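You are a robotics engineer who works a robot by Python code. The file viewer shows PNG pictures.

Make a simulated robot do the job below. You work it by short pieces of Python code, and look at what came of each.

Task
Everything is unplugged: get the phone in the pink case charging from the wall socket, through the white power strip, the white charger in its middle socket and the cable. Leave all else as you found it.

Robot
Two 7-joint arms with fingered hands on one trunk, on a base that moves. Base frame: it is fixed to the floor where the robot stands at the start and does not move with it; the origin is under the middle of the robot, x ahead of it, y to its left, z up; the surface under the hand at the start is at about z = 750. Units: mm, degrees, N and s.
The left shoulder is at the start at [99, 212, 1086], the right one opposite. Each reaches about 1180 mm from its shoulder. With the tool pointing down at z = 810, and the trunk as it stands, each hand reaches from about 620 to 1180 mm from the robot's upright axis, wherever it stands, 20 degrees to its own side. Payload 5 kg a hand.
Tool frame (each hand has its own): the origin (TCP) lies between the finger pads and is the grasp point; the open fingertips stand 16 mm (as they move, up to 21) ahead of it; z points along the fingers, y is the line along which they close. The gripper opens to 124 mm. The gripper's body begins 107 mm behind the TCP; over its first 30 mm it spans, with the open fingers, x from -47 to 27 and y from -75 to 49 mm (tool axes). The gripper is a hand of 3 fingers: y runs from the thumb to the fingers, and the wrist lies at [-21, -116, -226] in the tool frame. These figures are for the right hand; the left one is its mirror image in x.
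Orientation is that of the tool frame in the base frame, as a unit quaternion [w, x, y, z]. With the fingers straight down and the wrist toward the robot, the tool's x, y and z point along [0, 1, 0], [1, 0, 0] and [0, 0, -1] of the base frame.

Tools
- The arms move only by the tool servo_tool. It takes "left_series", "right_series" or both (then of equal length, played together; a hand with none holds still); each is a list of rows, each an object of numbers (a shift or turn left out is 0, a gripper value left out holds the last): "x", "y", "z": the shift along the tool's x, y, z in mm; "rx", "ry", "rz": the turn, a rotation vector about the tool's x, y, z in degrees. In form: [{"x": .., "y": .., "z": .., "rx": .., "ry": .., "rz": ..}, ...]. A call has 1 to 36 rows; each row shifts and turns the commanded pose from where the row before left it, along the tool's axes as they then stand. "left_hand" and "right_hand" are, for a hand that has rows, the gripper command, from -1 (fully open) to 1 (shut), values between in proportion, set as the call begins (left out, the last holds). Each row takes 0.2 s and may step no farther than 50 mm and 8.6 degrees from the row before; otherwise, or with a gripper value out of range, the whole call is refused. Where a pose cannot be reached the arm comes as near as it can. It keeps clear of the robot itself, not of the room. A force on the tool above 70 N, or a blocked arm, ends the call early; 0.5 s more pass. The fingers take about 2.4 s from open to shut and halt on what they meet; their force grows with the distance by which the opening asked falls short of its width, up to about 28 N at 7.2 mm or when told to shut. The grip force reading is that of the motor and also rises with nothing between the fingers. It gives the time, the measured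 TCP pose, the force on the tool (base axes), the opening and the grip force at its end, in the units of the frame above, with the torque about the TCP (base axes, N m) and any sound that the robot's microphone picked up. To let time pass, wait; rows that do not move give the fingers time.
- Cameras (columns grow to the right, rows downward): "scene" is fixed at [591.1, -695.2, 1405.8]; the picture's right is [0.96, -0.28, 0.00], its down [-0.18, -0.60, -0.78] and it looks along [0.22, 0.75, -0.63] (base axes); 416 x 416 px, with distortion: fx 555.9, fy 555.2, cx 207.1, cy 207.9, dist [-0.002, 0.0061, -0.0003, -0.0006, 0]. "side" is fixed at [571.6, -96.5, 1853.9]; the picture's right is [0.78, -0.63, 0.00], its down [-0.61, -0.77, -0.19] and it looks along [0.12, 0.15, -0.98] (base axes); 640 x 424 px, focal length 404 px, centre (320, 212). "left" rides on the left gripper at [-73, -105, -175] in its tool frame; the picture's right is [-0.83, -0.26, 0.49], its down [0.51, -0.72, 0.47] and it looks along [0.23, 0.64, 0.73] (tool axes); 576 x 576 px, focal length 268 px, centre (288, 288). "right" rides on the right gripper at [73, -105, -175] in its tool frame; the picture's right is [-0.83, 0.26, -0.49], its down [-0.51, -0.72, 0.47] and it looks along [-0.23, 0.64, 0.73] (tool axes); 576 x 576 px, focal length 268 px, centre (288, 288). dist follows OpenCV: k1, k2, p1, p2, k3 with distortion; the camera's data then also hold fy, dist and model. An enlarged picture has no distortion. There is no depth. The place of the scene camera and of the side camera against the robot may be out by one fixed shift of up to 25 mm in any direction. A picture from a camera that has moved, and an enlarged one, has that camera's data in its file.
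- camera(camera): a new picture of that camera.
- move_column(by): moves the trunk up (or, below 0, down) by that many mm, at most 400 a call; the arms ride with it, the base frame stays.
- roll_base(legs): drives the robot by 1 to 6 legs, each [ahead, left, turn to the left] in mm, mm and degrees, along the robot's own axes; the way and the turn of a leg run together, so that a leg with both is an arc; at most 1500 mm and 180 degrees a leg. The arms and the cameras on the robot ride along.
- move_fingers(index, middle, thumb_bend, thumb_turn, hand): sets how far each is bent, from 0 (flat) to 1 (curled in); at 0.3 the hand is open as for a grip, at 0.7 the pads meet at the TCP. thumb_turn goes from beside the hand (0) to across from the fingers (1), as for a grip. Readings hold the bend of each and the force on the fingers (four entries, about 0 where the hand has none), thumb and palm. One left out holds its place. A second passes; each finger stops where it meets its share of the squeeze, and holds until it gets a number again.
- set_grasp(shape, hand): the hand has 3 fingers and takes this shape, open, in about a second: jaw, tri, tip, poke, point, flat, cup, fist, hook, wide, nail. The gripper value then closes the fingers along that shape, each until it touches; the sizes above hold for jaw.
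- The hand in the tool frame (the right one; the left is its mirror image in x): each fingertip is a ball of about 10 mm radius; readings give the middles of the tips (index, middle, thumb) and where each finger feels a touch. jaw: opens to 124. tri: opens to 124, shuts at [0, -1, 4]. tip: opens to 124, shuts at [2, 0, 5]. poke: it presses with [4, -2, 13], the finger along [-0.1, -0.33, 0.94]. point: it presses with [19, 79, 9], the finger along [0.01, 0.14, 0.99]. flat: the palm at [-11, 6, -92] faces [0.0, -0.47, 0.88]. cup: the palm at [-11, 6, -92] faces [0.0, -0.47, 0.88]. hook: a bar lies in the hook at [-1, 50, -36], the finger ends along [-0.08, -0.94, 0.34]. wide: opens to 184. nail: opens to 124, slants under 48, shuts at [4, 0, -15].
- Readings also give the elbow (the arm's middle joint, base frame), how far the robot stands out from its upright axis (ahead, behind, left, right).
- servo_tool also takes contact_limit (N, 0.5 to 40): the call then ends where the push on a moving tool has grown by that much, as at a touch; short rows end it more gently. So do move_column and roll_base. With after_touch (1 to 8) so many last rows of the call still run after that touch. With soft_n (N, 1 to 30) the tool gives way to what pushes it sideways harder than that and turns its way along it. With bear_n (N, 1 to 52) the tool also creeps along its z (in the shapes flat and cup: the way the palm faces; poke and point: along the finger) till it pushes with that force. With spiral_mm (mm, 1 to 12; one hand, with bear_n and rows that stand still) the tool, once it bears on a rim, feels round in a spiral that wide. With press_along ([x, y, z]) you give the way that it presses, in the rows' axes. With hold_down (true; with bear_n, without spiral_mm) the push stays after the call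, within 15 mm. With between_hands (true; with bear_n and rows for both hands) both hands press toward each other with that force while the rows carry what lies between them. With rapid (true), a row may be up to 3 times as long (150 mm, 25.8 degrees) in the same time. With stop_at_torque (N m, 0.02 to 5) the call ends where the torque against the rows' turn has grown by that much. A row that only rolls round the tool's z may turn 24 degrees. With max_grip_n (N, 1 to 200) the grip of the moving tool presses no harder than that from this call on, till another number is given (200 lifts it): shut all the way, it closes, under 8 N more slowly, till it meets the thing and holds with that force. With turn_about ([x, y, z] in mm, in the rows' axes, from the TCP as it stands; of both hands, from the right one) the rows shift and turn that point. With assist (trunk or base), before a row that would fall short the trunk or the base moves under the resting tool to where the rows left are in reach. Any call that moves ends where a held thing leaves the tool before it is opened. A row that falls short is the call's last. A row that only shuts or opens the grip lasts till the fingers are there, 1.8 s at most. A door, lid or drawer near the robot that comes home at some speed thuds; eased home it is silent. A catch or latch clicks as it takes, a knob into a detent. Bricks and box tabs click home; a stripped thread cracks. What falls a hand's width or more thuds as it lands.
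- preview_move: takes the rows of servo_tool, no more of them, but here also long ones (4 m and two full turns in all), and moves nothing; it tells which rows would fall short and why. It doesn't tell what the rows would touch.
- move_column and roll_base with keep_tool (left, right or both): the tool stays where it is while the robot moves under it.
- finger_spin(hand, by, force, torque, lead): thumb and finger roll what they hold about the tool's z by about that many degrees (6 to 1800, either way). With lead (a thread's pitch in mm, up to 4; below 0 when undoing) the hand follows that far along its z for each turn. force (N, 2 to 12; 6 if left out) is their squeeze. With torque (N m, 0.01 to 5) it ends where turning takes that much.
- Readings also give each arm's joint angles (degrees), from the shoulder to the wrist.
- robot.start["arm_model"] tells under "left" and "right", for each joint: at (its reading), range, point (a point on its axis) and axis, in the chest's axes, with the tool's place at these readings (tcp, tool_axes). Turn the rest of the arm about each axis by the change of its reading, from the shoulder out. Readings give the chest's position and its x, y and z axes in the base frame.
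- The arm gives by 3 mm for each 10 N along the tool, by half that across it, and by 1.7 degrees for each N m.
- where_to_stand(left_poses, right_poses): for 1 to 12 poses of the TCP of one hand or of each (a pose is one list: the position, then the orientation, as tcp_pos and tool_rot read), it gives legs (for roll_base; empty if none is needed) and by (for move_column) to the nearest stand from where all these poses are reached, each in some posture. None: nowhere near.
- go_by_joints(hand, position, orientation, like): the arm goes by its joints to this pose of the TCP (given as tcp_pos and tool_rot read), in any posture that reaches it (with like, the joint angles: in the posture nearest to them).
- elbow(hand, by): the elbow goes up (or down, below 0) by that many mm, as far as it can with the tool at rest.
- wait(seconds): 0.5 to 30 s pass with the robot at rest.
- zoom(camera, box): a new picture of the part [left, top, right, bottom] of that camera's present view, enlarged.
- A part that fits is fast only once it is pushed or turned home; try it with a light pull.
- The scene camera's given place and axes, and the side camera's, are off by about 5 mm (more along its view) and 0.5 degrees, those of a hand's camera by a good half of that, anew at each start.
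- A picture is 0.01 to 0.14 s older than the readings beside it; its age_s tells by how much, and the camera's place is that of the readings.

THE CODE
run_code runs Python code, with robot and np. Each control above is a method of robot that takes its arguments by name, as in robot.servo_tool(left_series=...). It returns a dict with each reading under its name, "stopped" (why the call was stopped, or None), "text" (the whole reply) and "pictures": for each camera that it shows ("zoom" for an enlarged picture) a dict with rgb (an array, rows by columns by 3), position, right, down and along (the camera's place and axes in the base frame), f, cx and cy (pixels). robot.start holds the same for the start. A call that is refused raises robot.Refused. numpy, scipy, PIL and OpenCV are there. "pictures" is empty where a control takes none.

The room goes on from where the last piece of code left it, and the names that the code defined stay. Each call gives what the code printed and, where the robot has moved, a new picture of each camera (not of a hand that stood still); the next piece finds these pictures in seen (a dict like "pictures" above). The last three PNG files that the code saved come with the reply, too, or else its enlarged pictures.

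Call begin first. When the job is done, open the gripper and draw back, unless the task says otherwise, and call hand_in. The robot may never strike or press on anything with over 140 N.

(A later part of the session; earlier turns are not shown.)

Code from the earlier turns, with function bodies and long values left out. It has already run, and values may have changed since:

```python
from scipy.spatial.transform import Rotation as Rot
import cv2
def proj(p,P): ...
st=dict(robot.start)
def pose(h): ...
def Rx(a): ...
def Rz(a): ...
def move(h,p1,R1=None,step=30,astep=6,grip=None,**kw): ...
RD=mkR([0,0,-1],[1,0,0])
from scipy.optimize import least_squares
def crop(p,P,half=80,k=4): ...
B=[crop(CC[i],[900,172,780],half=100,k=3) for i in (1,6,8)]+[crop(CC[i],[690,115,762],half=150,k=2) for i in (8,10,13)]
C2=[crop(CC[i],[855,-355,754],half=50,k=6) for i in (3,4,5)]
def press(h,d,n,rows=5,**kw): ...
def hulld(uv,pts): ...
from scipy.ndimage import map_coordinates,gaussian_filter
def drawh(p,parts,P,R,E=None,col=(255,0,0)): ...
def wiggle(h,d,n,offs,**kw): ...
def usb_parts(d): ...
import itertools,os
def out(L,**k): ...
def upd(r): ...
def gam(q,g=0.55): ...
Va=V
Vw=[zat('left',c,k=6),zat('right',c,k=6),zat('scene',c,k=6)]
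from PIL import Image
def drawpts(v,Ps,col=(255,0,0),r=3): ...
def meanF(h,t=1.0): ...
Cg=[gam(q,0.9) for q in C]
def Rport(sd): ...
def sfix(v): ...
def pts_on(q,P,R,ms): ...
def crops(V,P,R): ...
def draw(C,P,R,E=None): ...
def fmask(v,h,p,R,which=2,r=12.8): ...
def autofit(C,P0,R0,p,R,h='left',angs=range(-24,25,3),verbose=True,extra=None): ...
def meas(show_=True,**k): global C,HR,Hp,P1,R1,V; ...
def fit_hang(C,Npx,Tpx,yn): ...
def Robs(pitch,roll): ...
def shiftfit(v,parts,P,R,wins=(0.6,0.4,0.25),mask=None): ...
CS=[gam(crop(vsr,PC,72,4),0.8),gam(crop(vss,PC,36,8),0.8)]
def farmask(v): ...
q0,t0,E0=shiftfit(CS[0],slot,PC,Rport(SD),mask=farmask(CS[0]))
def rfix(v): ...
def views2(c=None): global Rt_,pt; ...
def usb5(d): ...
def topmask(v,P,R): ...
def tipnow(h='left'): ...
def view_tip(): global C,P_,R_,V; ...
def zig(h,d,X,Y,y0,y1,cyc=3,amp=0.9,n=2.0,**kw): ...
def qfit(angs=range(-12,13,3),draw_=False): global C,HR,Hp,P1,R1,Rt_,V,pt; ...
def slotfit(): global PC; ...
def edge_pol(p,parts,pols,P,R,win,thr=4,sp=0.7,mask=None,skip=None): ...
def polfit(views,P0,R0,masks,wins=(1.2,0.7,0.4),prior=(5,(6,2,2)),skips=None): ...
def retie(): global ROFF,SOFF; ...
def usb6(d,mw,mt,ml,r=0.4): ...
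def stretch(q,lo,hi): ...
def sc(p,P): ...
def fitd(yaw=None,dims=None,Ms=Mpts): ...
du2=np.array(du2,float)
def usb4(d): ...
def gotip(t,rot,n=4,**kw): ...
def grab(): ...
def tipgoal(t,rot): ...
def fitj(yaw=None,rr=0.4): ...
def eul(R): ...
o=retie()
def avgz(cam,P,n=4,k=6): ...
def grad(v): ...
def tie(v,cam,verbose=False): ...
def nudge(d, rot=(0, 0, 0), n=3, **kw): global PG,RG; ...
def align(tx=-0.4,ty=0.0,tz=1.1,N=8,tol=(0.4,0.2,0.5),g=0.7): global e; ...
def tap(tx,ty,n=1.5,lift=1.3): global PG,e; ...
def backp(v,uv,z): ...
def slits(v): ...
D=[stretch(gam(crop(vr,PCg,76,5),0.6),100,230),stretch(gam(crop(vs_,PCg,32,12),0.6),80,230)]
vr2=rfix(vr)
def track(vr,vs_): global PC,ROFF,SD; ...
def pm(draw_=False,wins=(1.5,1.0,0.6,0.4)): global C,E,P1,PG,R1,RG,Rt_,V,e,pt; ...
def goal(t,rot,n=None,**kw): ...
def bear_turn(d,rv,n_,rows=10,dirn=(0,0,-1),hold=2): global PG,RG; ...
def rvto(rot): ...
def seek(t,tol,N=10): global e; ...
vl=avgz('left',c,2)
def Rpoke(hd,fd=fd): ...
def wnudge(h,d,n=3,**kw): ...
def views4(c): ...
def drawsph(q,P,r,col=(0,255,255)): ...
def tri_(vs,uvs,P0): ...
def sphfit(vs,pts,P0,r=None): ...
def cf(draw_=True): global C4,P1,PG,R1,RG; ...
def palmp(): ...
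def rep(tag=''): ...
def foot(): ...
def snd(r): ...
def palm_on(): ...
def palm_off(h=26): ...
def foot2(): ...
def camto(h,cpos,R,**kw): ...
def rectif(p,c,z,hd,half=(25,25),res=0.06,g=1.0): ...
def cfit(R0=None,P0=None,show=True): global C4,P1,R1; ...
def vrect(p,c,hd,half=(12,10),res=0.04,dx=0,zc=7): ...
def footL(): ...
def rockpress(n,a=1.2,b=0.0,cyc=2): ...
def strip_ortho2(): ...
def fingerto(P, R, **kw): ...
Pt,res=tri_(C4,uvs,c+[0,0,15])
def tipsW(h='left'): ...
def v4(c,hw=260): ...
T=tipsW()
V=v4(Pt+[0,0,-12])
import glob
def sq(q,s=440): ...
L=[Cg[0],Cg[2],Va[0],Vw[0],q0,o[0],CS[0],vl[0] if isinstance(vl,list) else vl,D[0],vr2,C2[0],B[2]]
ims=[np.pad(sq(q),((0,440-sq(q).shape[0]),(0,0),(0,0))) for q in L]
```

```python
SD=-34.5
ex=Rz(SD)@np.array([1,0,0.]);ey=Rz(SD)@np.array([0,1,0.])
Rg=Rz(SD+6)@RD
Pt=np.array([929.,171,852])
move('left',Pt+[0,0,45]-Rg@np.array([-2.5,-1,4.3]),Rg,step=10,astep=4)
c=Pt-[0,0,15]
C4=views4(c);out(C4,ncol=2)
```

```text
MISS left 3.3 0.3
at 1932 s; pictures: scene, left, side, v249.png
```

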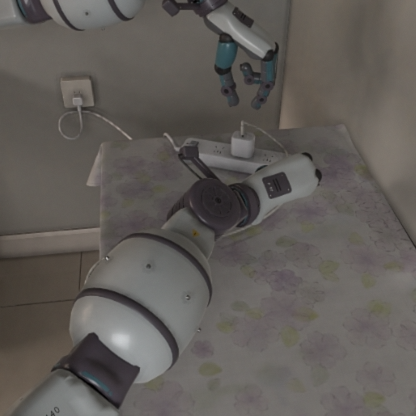

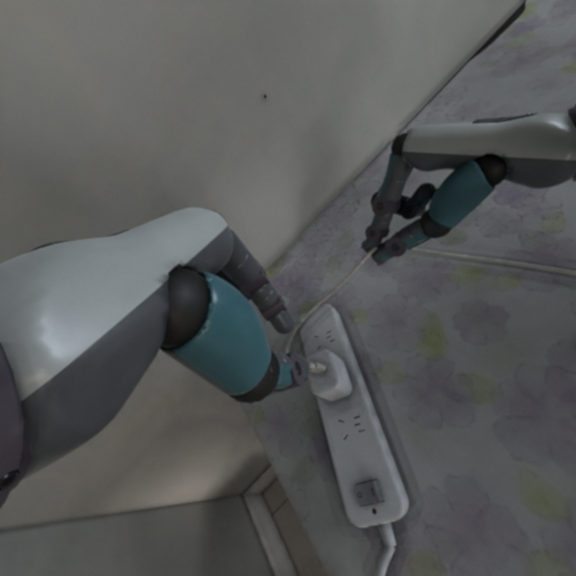

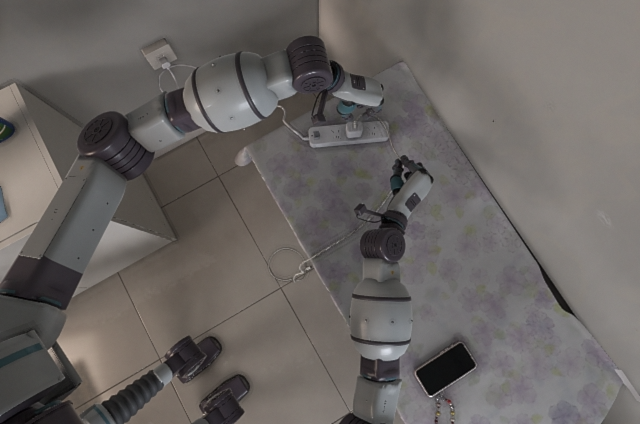

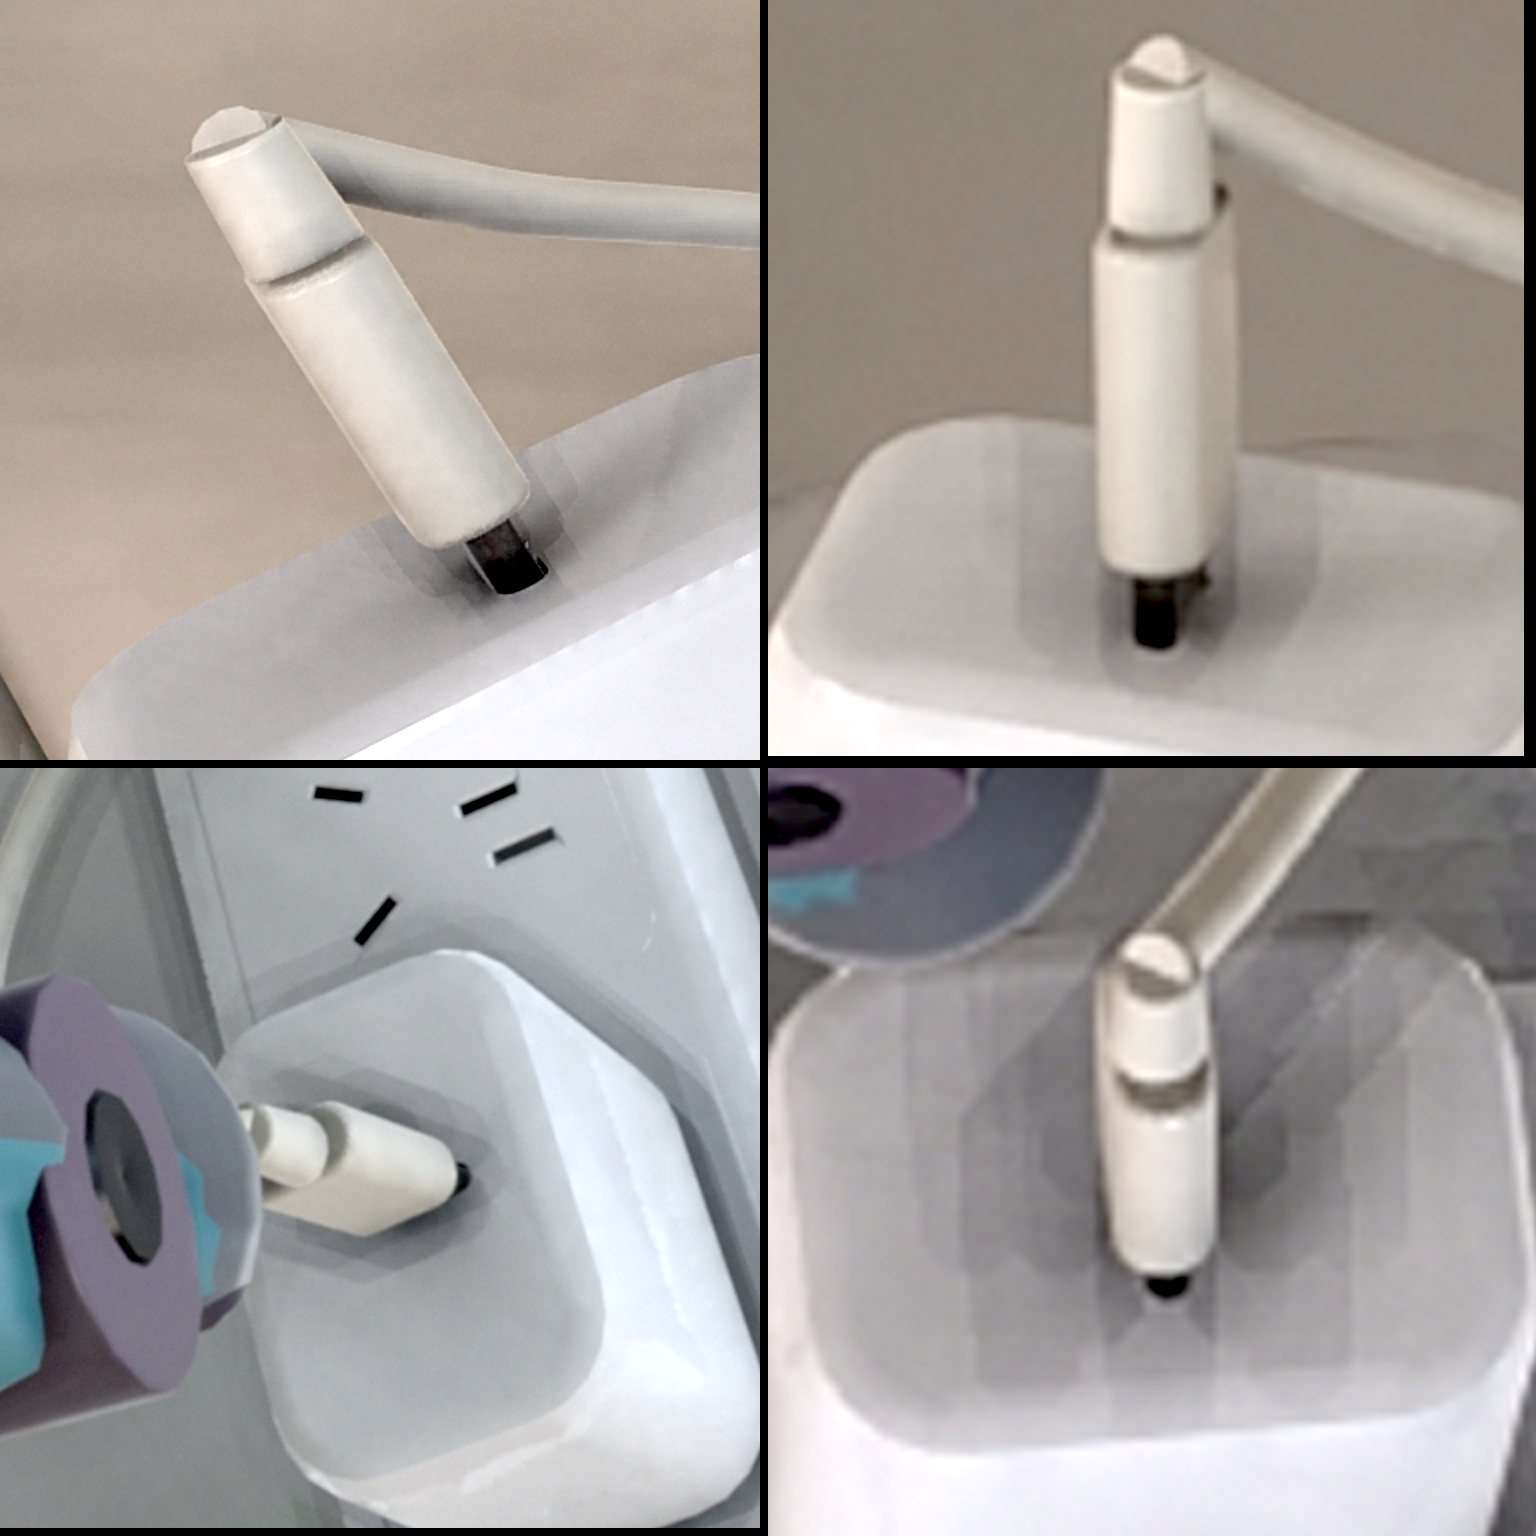

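```python
def dring(w,t,rs,rr,z,n=6):
    pts=[]
    for sx,r in ((1,rs),(-1,rr)):
        r=min(r,t/2)
        for sy in (1,-1):
            for a in np.linspace(0,np.pi/2,n):
                pts.append([sx*(w/2-r+r*np.cos(a)),sy*(t/2-r+r*np.sin(a)),z])
    return np.array(pts)
def usbD(d=None):
    W,Tn,L,r,mw,mt,ml,rl,r0,r1=du2 if d is None else d;bv=0.45
    body=np.vstack([dring(W-2*e,Tn-2*e,0.8-e,2.7-e,z) for z,e in((-L,bv),(-L+bv,0),(-bv,0),(0,bv))])
    met=np.vstack([dring(mw,2.3,0.1,1.15,z) for z in(0,ml)])
    return [body,met,usb_parts(du2)[2]]
PD=usbD()
def offfit(views,P,R0,wins=(1.5,1.0,0.6,0.4),skips=None,prior=(8,8,0.5),masks=None,parts=None):
    parts=parts or PD;R=R0.copy();vs=[dict(v) for v in views]
    for win in wins:
        E=[edge_pol(v,parts,(1,-1,1),P,R,win,skip=skips[i] if skips else (lambda k,q,n:k==1),mask=masks[i] if masks else None) for i,v in enumerate(vs)]
        def f(x):
            R1=Rot.from_rotvec(np.radians(x[:3])).as_matrix()@R;r=[]
            for i,(p,e) in enumerate(zip(vs,E)):
                s=p['f']/((P-p['position'])@p['along']);o=x[3+2*i:5+2*i]
                for k in np.unique(e[:,0]).astype(int): r.append(hulld(proj(p,parts[k]@R1.T+P)+o*s,e[e[:,0]==k,1:])/s)
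                r.append(o*0.02)
            return np.concatenate(r+[Rot.from_matrix(R0.T@R1).as_rotvec(degrees=True)[[1,0,2]]/np.array(prior)*0.3])
        s=least_squares(f,np.zeros(3+2*len(vs)),loss='cauchy',f_scale=win/4,max_nfev=12)
        R=Rot.from_rotvec(np.radians(s.x[:3])).as_matrix()@R
        for i,p in enumerate(vs):
            sc_=p['f']/((P-p['position'])@p['along']);p['cx']+=s.x[3+2*i]*sc_;p['cy']+=s.x[4+2*i]*sc_
    return R,vs,E
def expo(v,P,R,x=-4.05):
    zs=np.arange(0.5,8,0.05);Q=np.stack([zs*0+x,zs*0,zs],1)@R.T+P;uv=proj(v,Q)-0.5
    G=gaussian_filter(np.asarray(v['rgb']).astype(float).mean(2),1.5);g=map_coordinates(G,[uv[:,1],uv[:,0]],order=1)
    return zs[np.gradient(g).argmax()]
Pt,res=tri_([C4[0],C4[1],C4[3]],[np.array([236,143.]),np.array([1160-768,72.]),np.array([1160-768,968-768.])],Pt);print(Pt,res)
RV=np.array([[0,1,0],[1,0,0],[0,0,-1.]])
R0=Rz(SD)@Rx(-7)@RV;Pb=Pt+26.4*R0[:,2]
R1,vs,E=offfit(C4,Pb,R0,masks=[None,None,[[(0,200),(262,330),(265,500),(170,640),(0,680)]],None])
print(eul(R1),[expo(v,Pb,R1) for v in vs[:2]],[(v['cx']-q['cx'],v['cy']-q['cy']) for v,q in zip(vs,C4)])
out([drawh(q,PD,Pb,R1,e) for q,e in zip(vs,E)],ncol=2)
```

```text
[930.68 175.18 852.77] [-0.2 -0.3  0.4  0.3 -0.3  0.1]
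[-4.8 -4.1  3.8] [np.float64(4.550000000000003), np.float64(4.450000000000004)] [(np.float64(43.23032601906425), np.float64(-18.856569596391296)), (np.float64(32.71190522175675), np.float64(1.3090252445526858)), (np.float64(-17.469587803901756), np.float64(-13.763276118633826)), (np.float64(37.714032258447105), np.float64(-18.645517554217804))]
at 1932 s; pictures: v250.png
```

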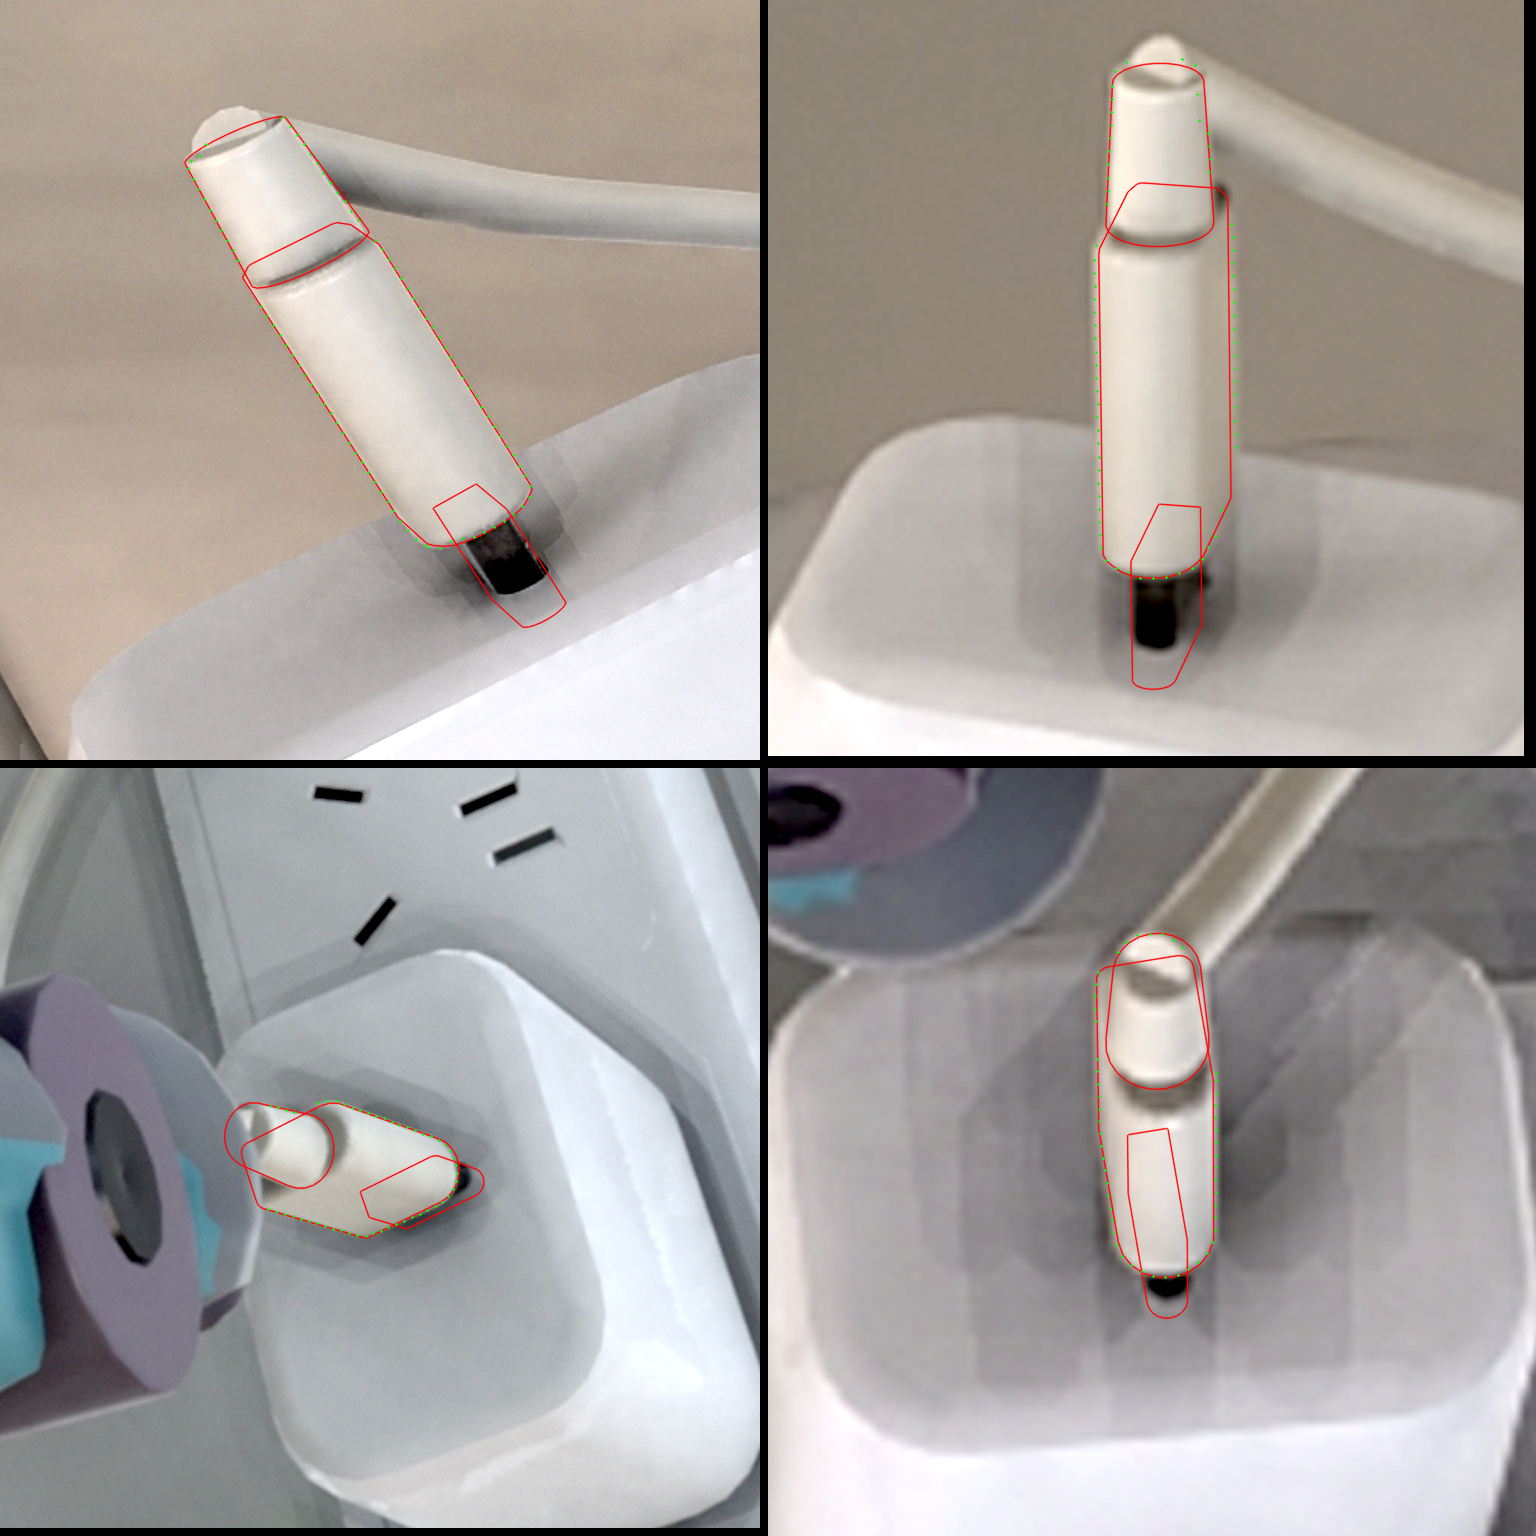

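```python
PC=np.array([930.6,171.4,822.4])
PIN3=np.array([-3.0,-1,4.3])
gc=PC+1.5*ey+[0,0,18.8]
move('left',gc+[0,0,28]-Rg@PIN3,Rg,step=6)
F0=meanF('left',1.0)
wnudge('left',[0,0,-28],9,contact_limit=2)
print(meanF('left',0.8)-F0)
T=tipsW();print(T,(T[[0,2]]-PC)@Rz(SD))
V=v4(PC+[0,0,17]);out([drawpts(drawsph(drawsph(q,T[0],9.5),T[2],9.5),[gc,PC]) for q in V],ncol=2)
```

```text
MISS left 3.1 0.2
[ 0.03 -0.32  0.04]
[[951.56 164.33 841.43]
 [937.06 188.17 903.34]
 [915.08 186.22 842.78]] [[ 21.27   6.05  19.03]
 [-21.18   3.42  20.38]]
at 1938 s; pictures: scene, left, side, v251.png
```

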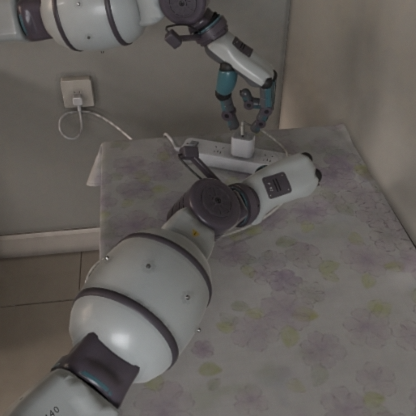

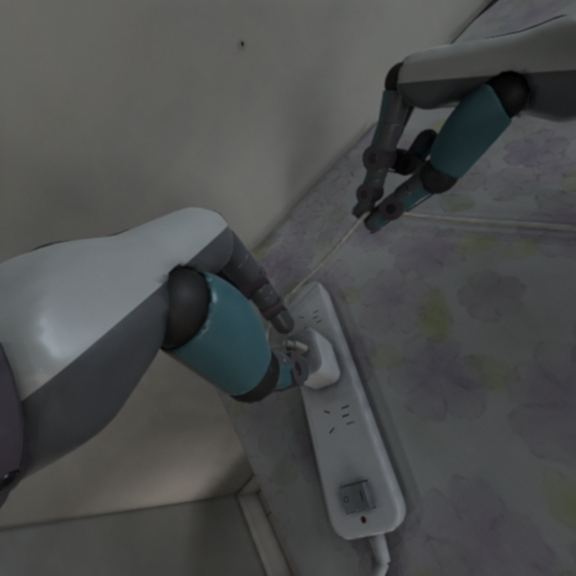

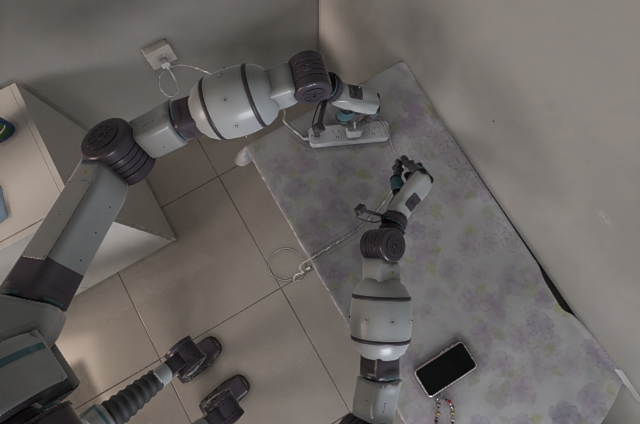

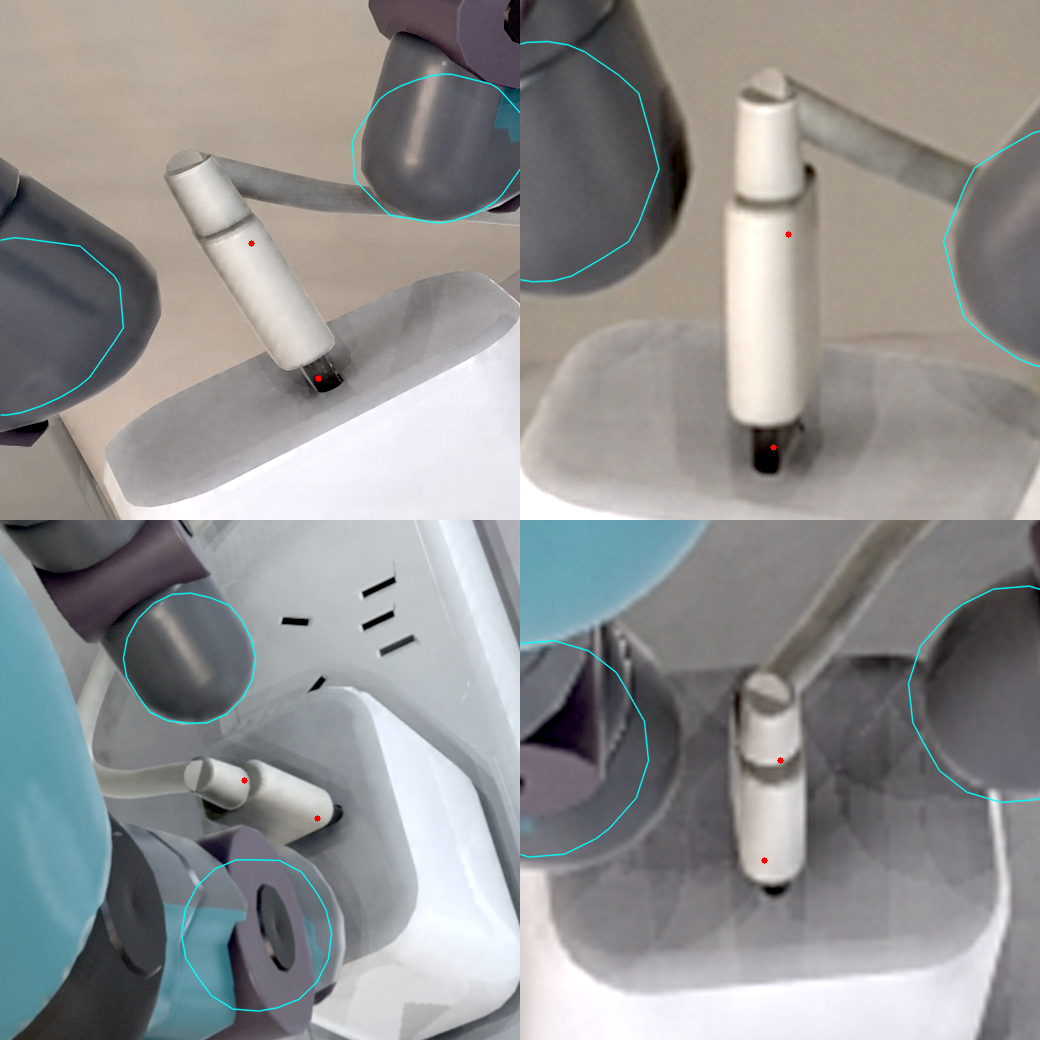

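```python
wnudge('left',-ey*1.2,2)
r=upd(robot.servo_tool(left_series=[{}]*4,left_hand=0.83,max_grip_n=5))
print(meanF('left',0.8)-F0,st['left_fingertips'],st['left_finger forces'],st['left_width'])
T=tipsW();print((T[[0,2]]-PC)@Rz(SD))
V=v4(PC+[0,0,17]);out([drawpts(drawsph(drawsph(q,T[0],9.5),T[2],11),[gc,PC]) for q in V],ncol=2)
```

```text
[-0.46 -0.03  0.25] [[-2.6, 13.6, 4.7], [12.9, -3.7, -62.2], [-0.1, -13.1, 3.5]] [0.1, 0.0, 0.1, 0.0, 0.3, 0.0] 7.1
[[ 13.28   3.5   18.86]
 [-13.53   3.15  20.13]]
at 1941 s; pictures: scene, left, side, v252.png
```

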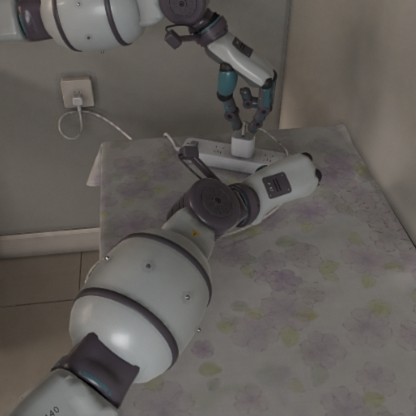

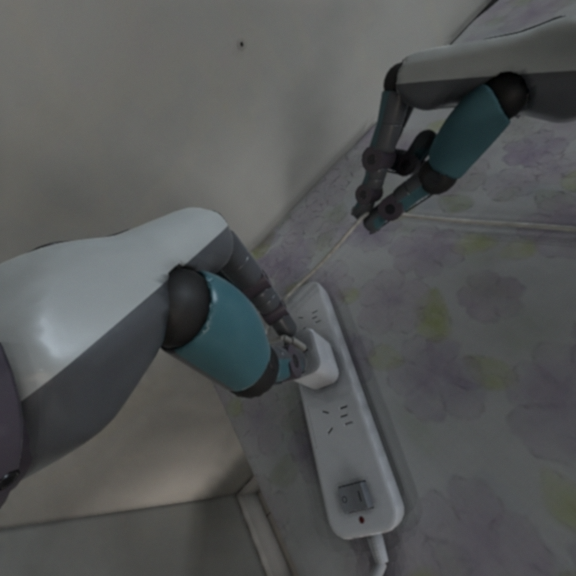

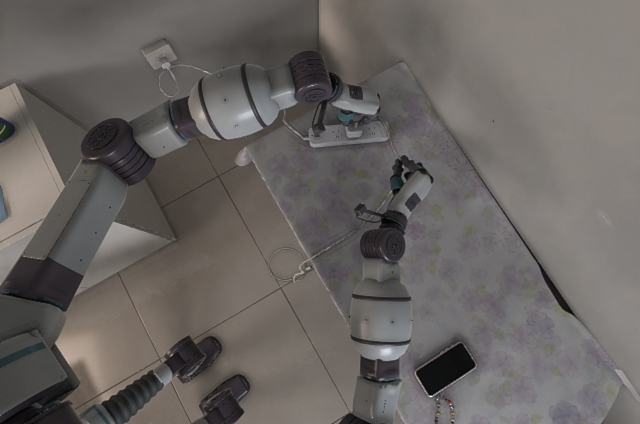

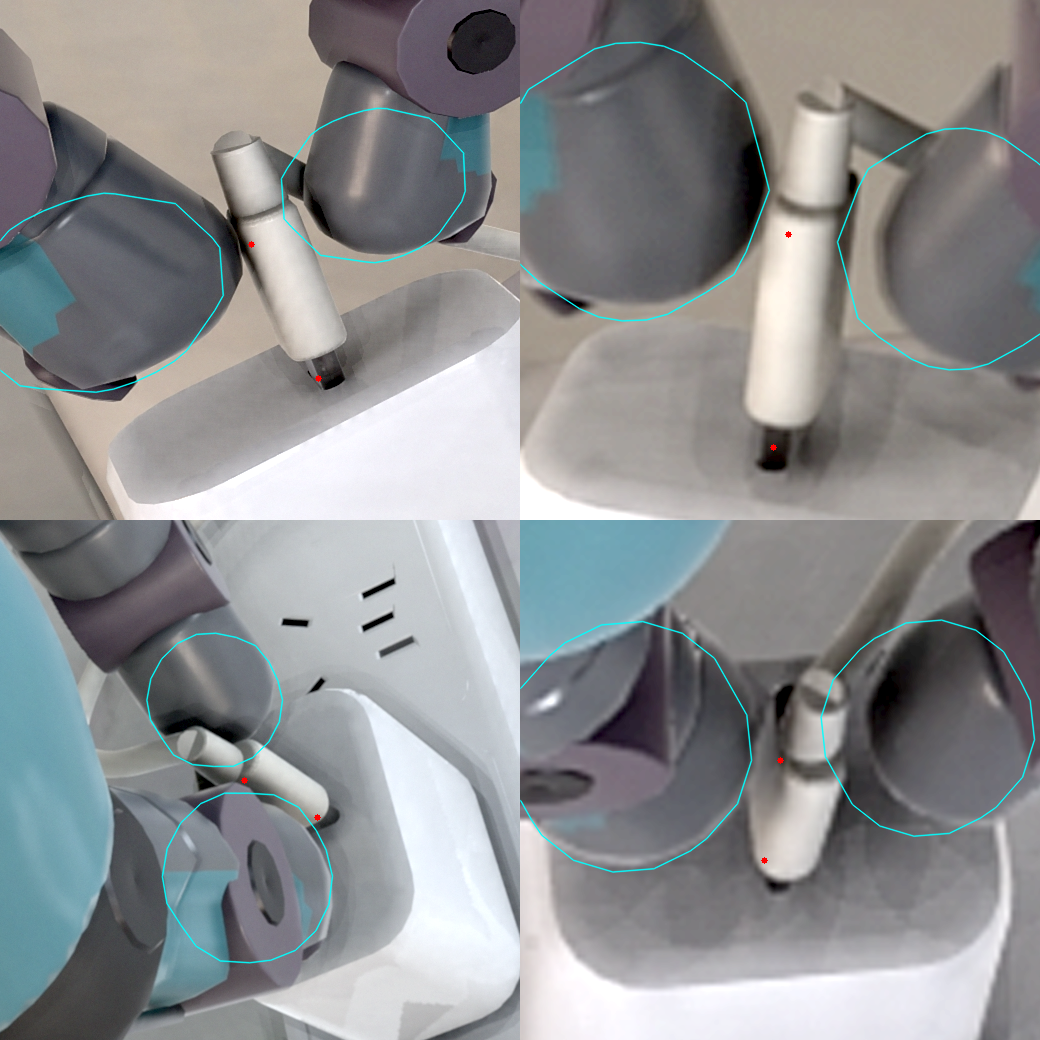

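```python
wnudge('left',-ex*2.8-ey*1.2,3)
r=upd(robot.servo_tool(left_series=[{}]*4,left_hand=0.92,max_grip_n=5))
print(meanF('left',0.8)-F0,st['left_fingertips'],st['left_finger forces'],st['left_width'])
r=upd(robot.servo_tool(left_series=[{}]*4,left_hand=1.0,max_grip_n=6))
print(meanF('left',0.8)-F0,st['left_fingertips'],st['left_finger forces'],st['left_width'])
T=tipsW();print((T[[0,2]]-PC)@Rz(SD))
V=v4(PC+[0,0,17]);out([drawh(q,PD,PC+[0,0,4.15],Rz(SD+2)@RV) for q in V],ncol=2)
```

```text
STOPPED stopped in row 1 (left hand): the held thing left the tool; the commanded pose is now the measured one
[ 0.06 -0.48  0.69] [[-3.6, 10.0, 4.9], [12.8, -5.1, -60.5], [-0.6, -13.5, 4.8]] [0.9, 0.0, 0.1, 0.1, 1.0, 0.0] 2.0
[-0.18 -0.01  0.32] [[-2.7, 9.1, 4.1], [13.2, -1.9, -71.6], [-0.8, -12.7, 2.7]] [5.3, 0.0, 0.0, 0.0, 5.8, 0.1] 1.8
[[  8.81   2.92  19.47]
 [-13.06   2.49  20.93]]
at 1947 s; pictures: scene, left, side, v253.png
```

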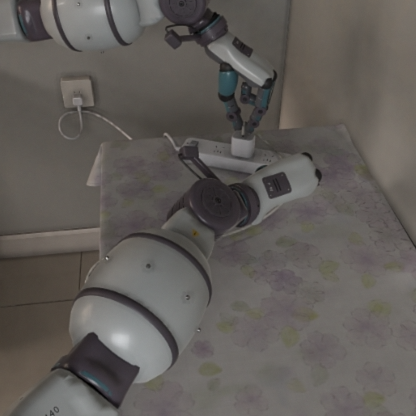

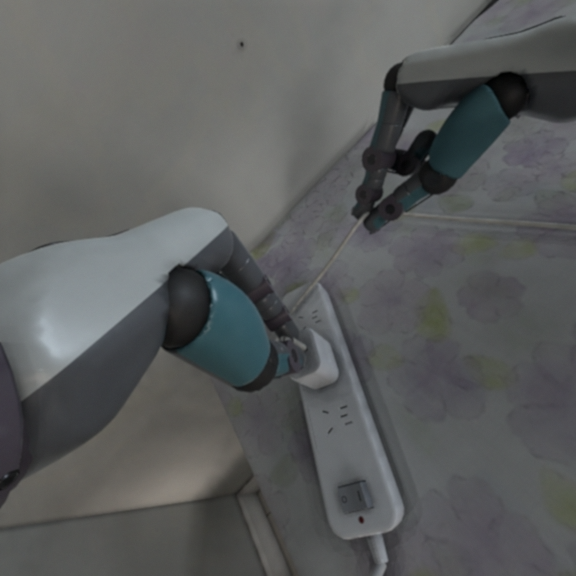

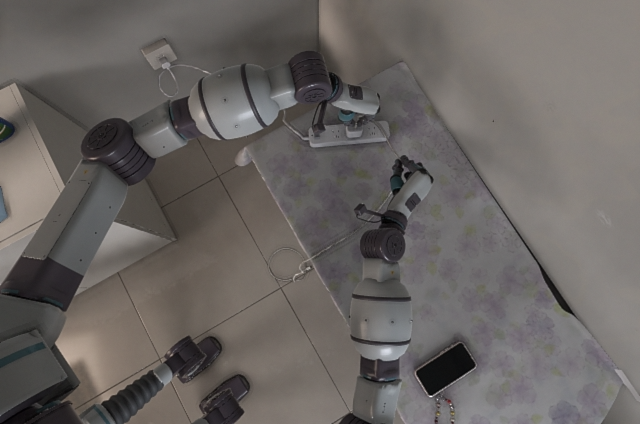

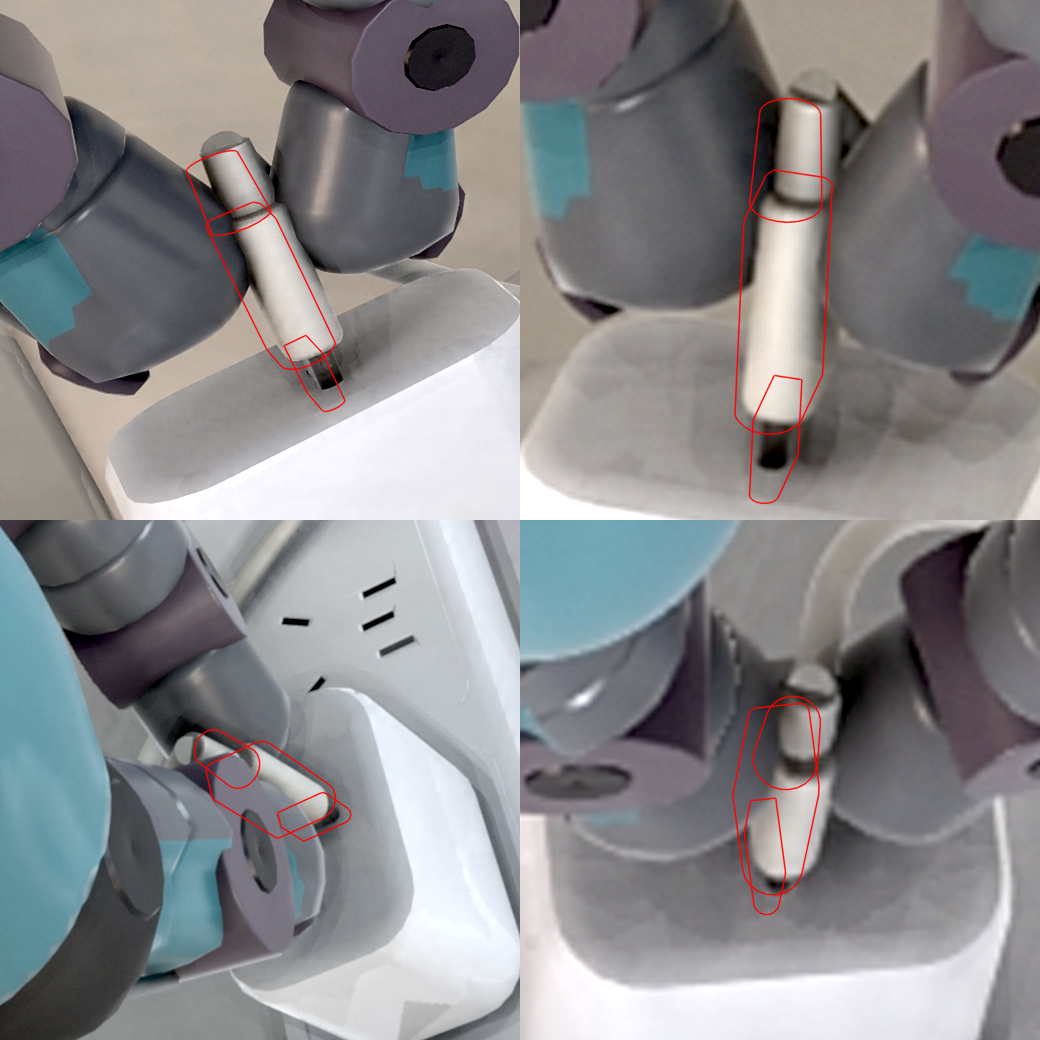

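```python
OFFN={cam:np.array([vs[i]['cx']-C4[i]['cx'],vs[i]['cy']-C4[i]['cy']])/C4[i]['f'] for i,cam in [(0,'right'),(1,'scene'),(3,'side')]}
PCm=Pb+4.15*R1[:,2];print(PCm);YAWm=SD+3
def v3(hw=(190,63,48),k=(1,3,4),n=1):
    o=[]
    for cam,h,kk,nn in zip(('right','scene','side'),hw,k,(1,4,3)):
        q=avgz(cam,PCm+[1,0,14],nn)
        if cam=='right': q=rfix(q)
        q=dict(q);q['cx']+=OFFN[cam][0]*q['f'];q['cy']+=OFFN[cam][1]*q['f']
        o.append(gam(crop(q,PCm+[0,0,14],h,kk),0.7))
    return o
def show3(e=4.15):
    global V3
    V3=v3((150,50,38),(2,6,8))
    out([drawh(q,PD,PCm+[0,0,e],Rz(YAWm)@RV) for q in V3],ncol=3)
def rp(tag=''):
    print(tag,st['clock'],((pose('left')[0]-PC)@Rz(SD)).round(1),(Rz(-SD)@(np.array(st['left_mean force'])-F0)).round(1),st['left_finger forces'],st['left_fingertips'][0],st['left_fingertips'][2])
press('left',(0,0,-1),2.5,rows=5);rp()
wiggle('left',(0,0,-1),2.5,[(-ex*0.5-ey*1.6)*s for s in (0.25,0.5,0.75,1,1,1,1)]);rp()
show3()
```

```text
[928.93 172.08 822.44]
 1947.8 [ 0.1  6.4 23.7] [-0.1 -0.4  2. ] [5.8, 0.0, 0.1, 0.0, 6.0, 0.0] [-2.7, 9.1, 4.1] [-0.8, -12.7, 2.7]
 1949.3 [-0.   5.  24.2] [0.2 0.6 2.8] [6.1, 0.0, 0.0, 0.0, 5.9, 0.1] [-2.7, 9.1, 4.1] [-0.8, -12.7, 2.7]
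at 1949 s; pictures: scene, side, v254.png
```

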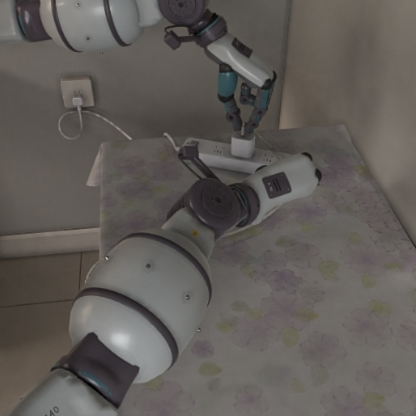

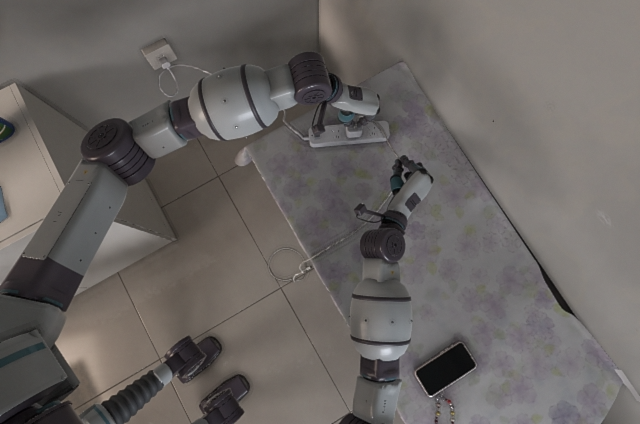

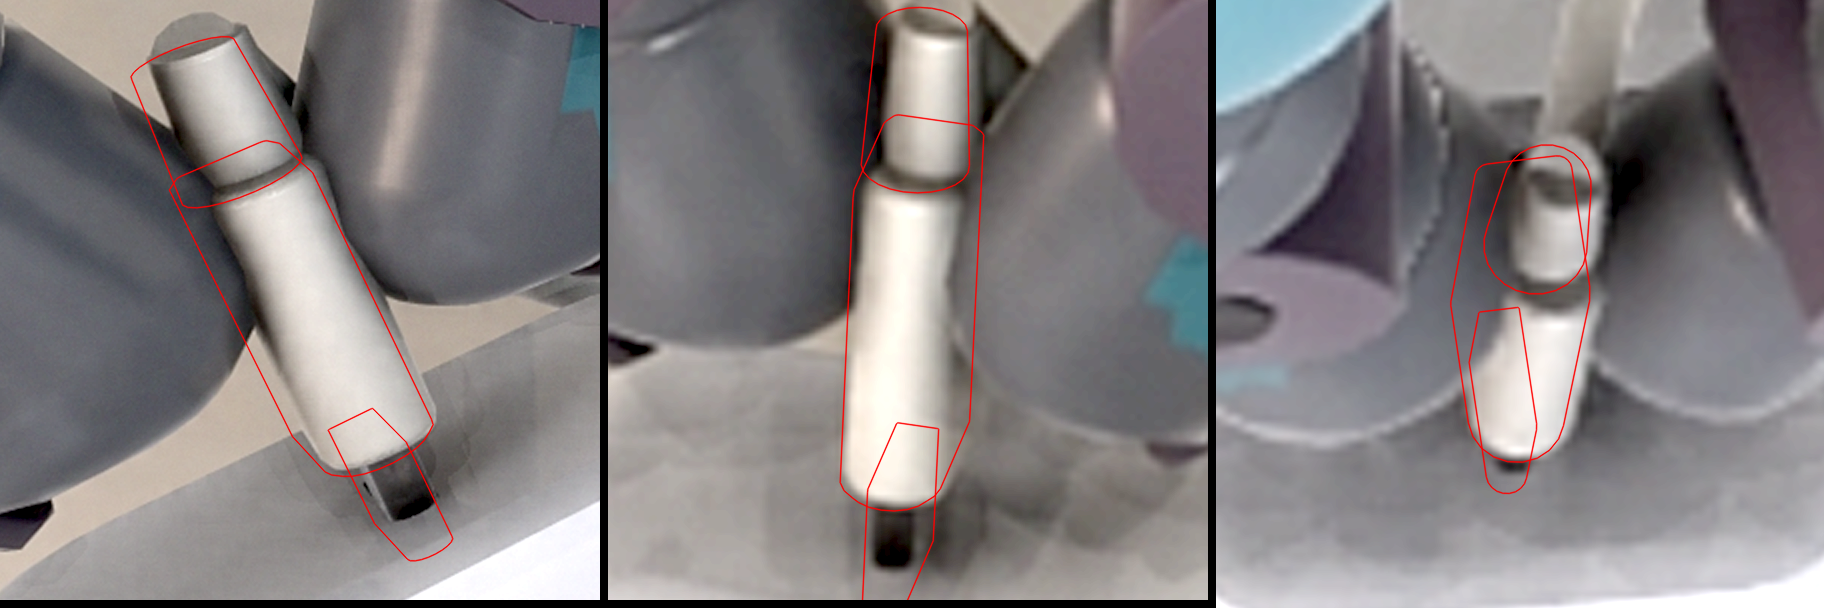

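```python
wiggle('left',(0,0,-1),3,[(-ex*0.3)*s for s in (0.5,1,1,1)]);rp()
for g in (12,19,28):
    r=press('left',(0,0,-1),4,rows=6,left_hand=1.0,max_grip_n=g);r=press('left',(0,0,-1),4,rows=4);rp('g%d'%g);print(st['left_gripper_force'],st['left_width'],r['stopped'])
show3()
```

```text
1950.4 [ 0.   4.9 23.8] [0.3 0.4 2.8] [6.2, 0.0, 0.0, 0.0, 6.0, 0.1] [-2.7, 9.1, 4.1] [-0.8, -12.7, 2.7]
g12 1952.8 [ 0.   4.9 23.8] [0.3 0.5 4.2] [11.4, 0.0, 0.0, 0.1, 11.7, 0.0] [-2.7, 9.1, 4.1] [-0.8, -12.7, 2.7]
12.0 1.2 None
g19 1955.2 [ 0.   5.1 23.8] [0.1 0.7 3.8] [17.4, 0.0, 0.0, 0.1, 17.8, 0.0] [-5.2, 8.3, 5.3] [0.1, -10.7, 3.2]
19.4 1.1 None
g28 1957.5 [ 0.2  4.5 23.9] [ 0.5 -0.6  3.8] [26.0, 0.1, 0.0, 0.0, 26.2, 0.0] [-3.1, 8.9, 4.8] [0.9, -10.3, 3.0]
27.8 0.0 None
at 1958 s; pictures: scene, side, v255.png
```

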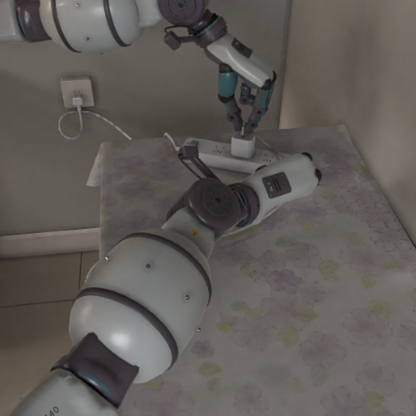

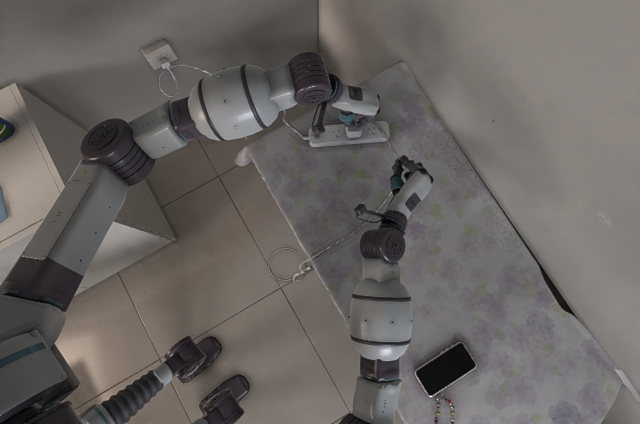

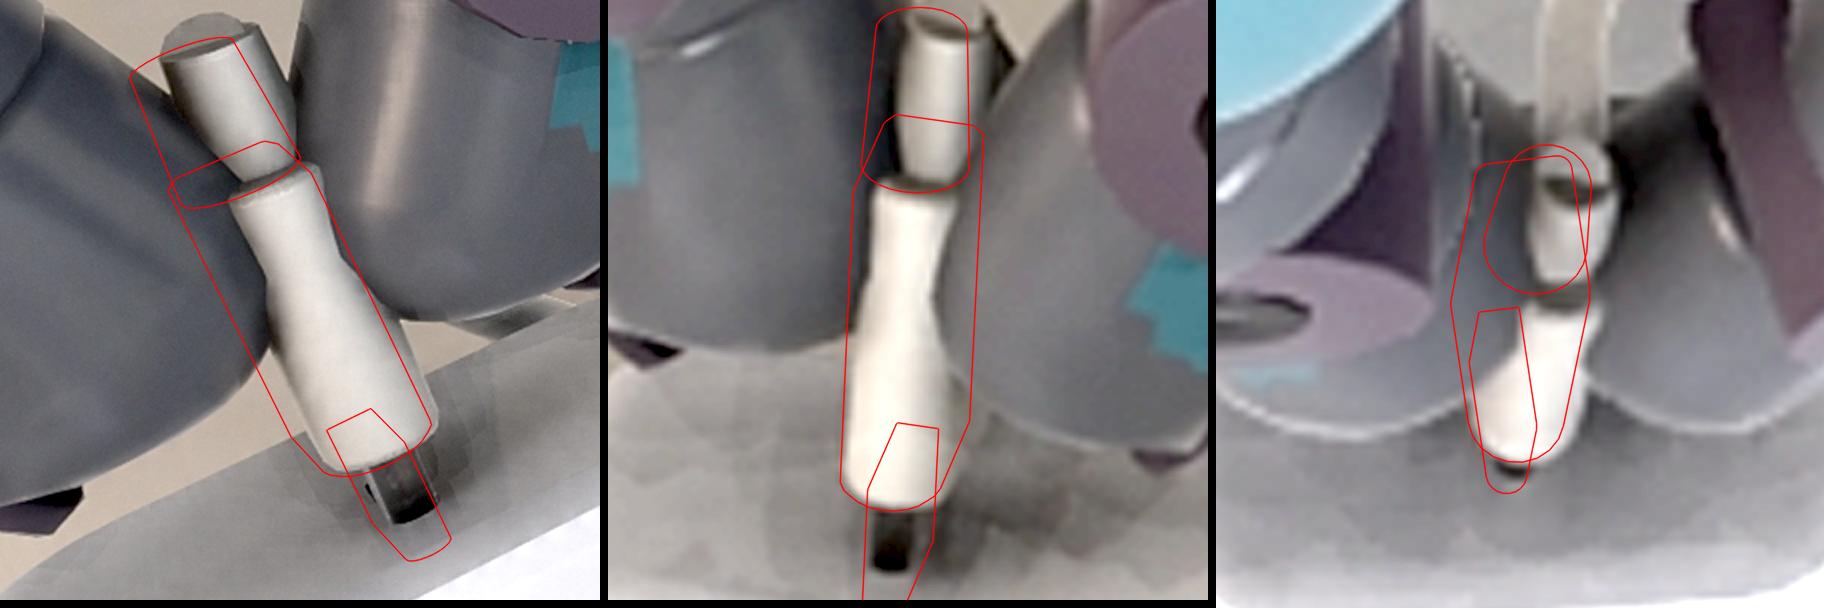

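```python
wiggle('left',(0,0,-1),4,[(-ex*0.7)*s for s in (0.5,1,1,1)]);rp()
press('left',(0,0,-1),8,rows=7);rp('8')
a_=[drawh(q,PD,PCm+[0,0,4.15],Rz(YAWm)@RV) for q in v3((150,50,38),(2,6,8))]
press('left',(0,0,-1),12,rows=7);rp('12')
b_=[drawh(q,PD,PCm+[0,0,4.15],Rz(YAWm)@RV) for q in v3((150,50,38),(2,6,8))]
out(a_+b_,ncol=3)
```

```text
1958.5 [-0.3  3.2 23.4] [0.9 0.1 3.8] [26.4, 0.0, 0.0, 0.0, 25.7, 0.0] [-3.1, 8.9, 4.8] [0.9, -10.3, 3.0]
8 1960.2 [-0.   3.4 23. ] [0.9 0.2 7.1] [26.8, 0.0, 0.1, 0.1, 26.5, 0.0] [-3.1, 8.9, 4.8] [0.9, -10.3, 3.0]
12 1961.8 [-0.4  3.  22.5] [ 1.1  0.5 10.8] [27.5, 0.1, 0.1, 0.1, 27.4, 0.1] [-3.1, 8.9, 4.8] [0.9, -10.3, 3.0]
at 1962 s; pictures: scene, side, v256.png
```

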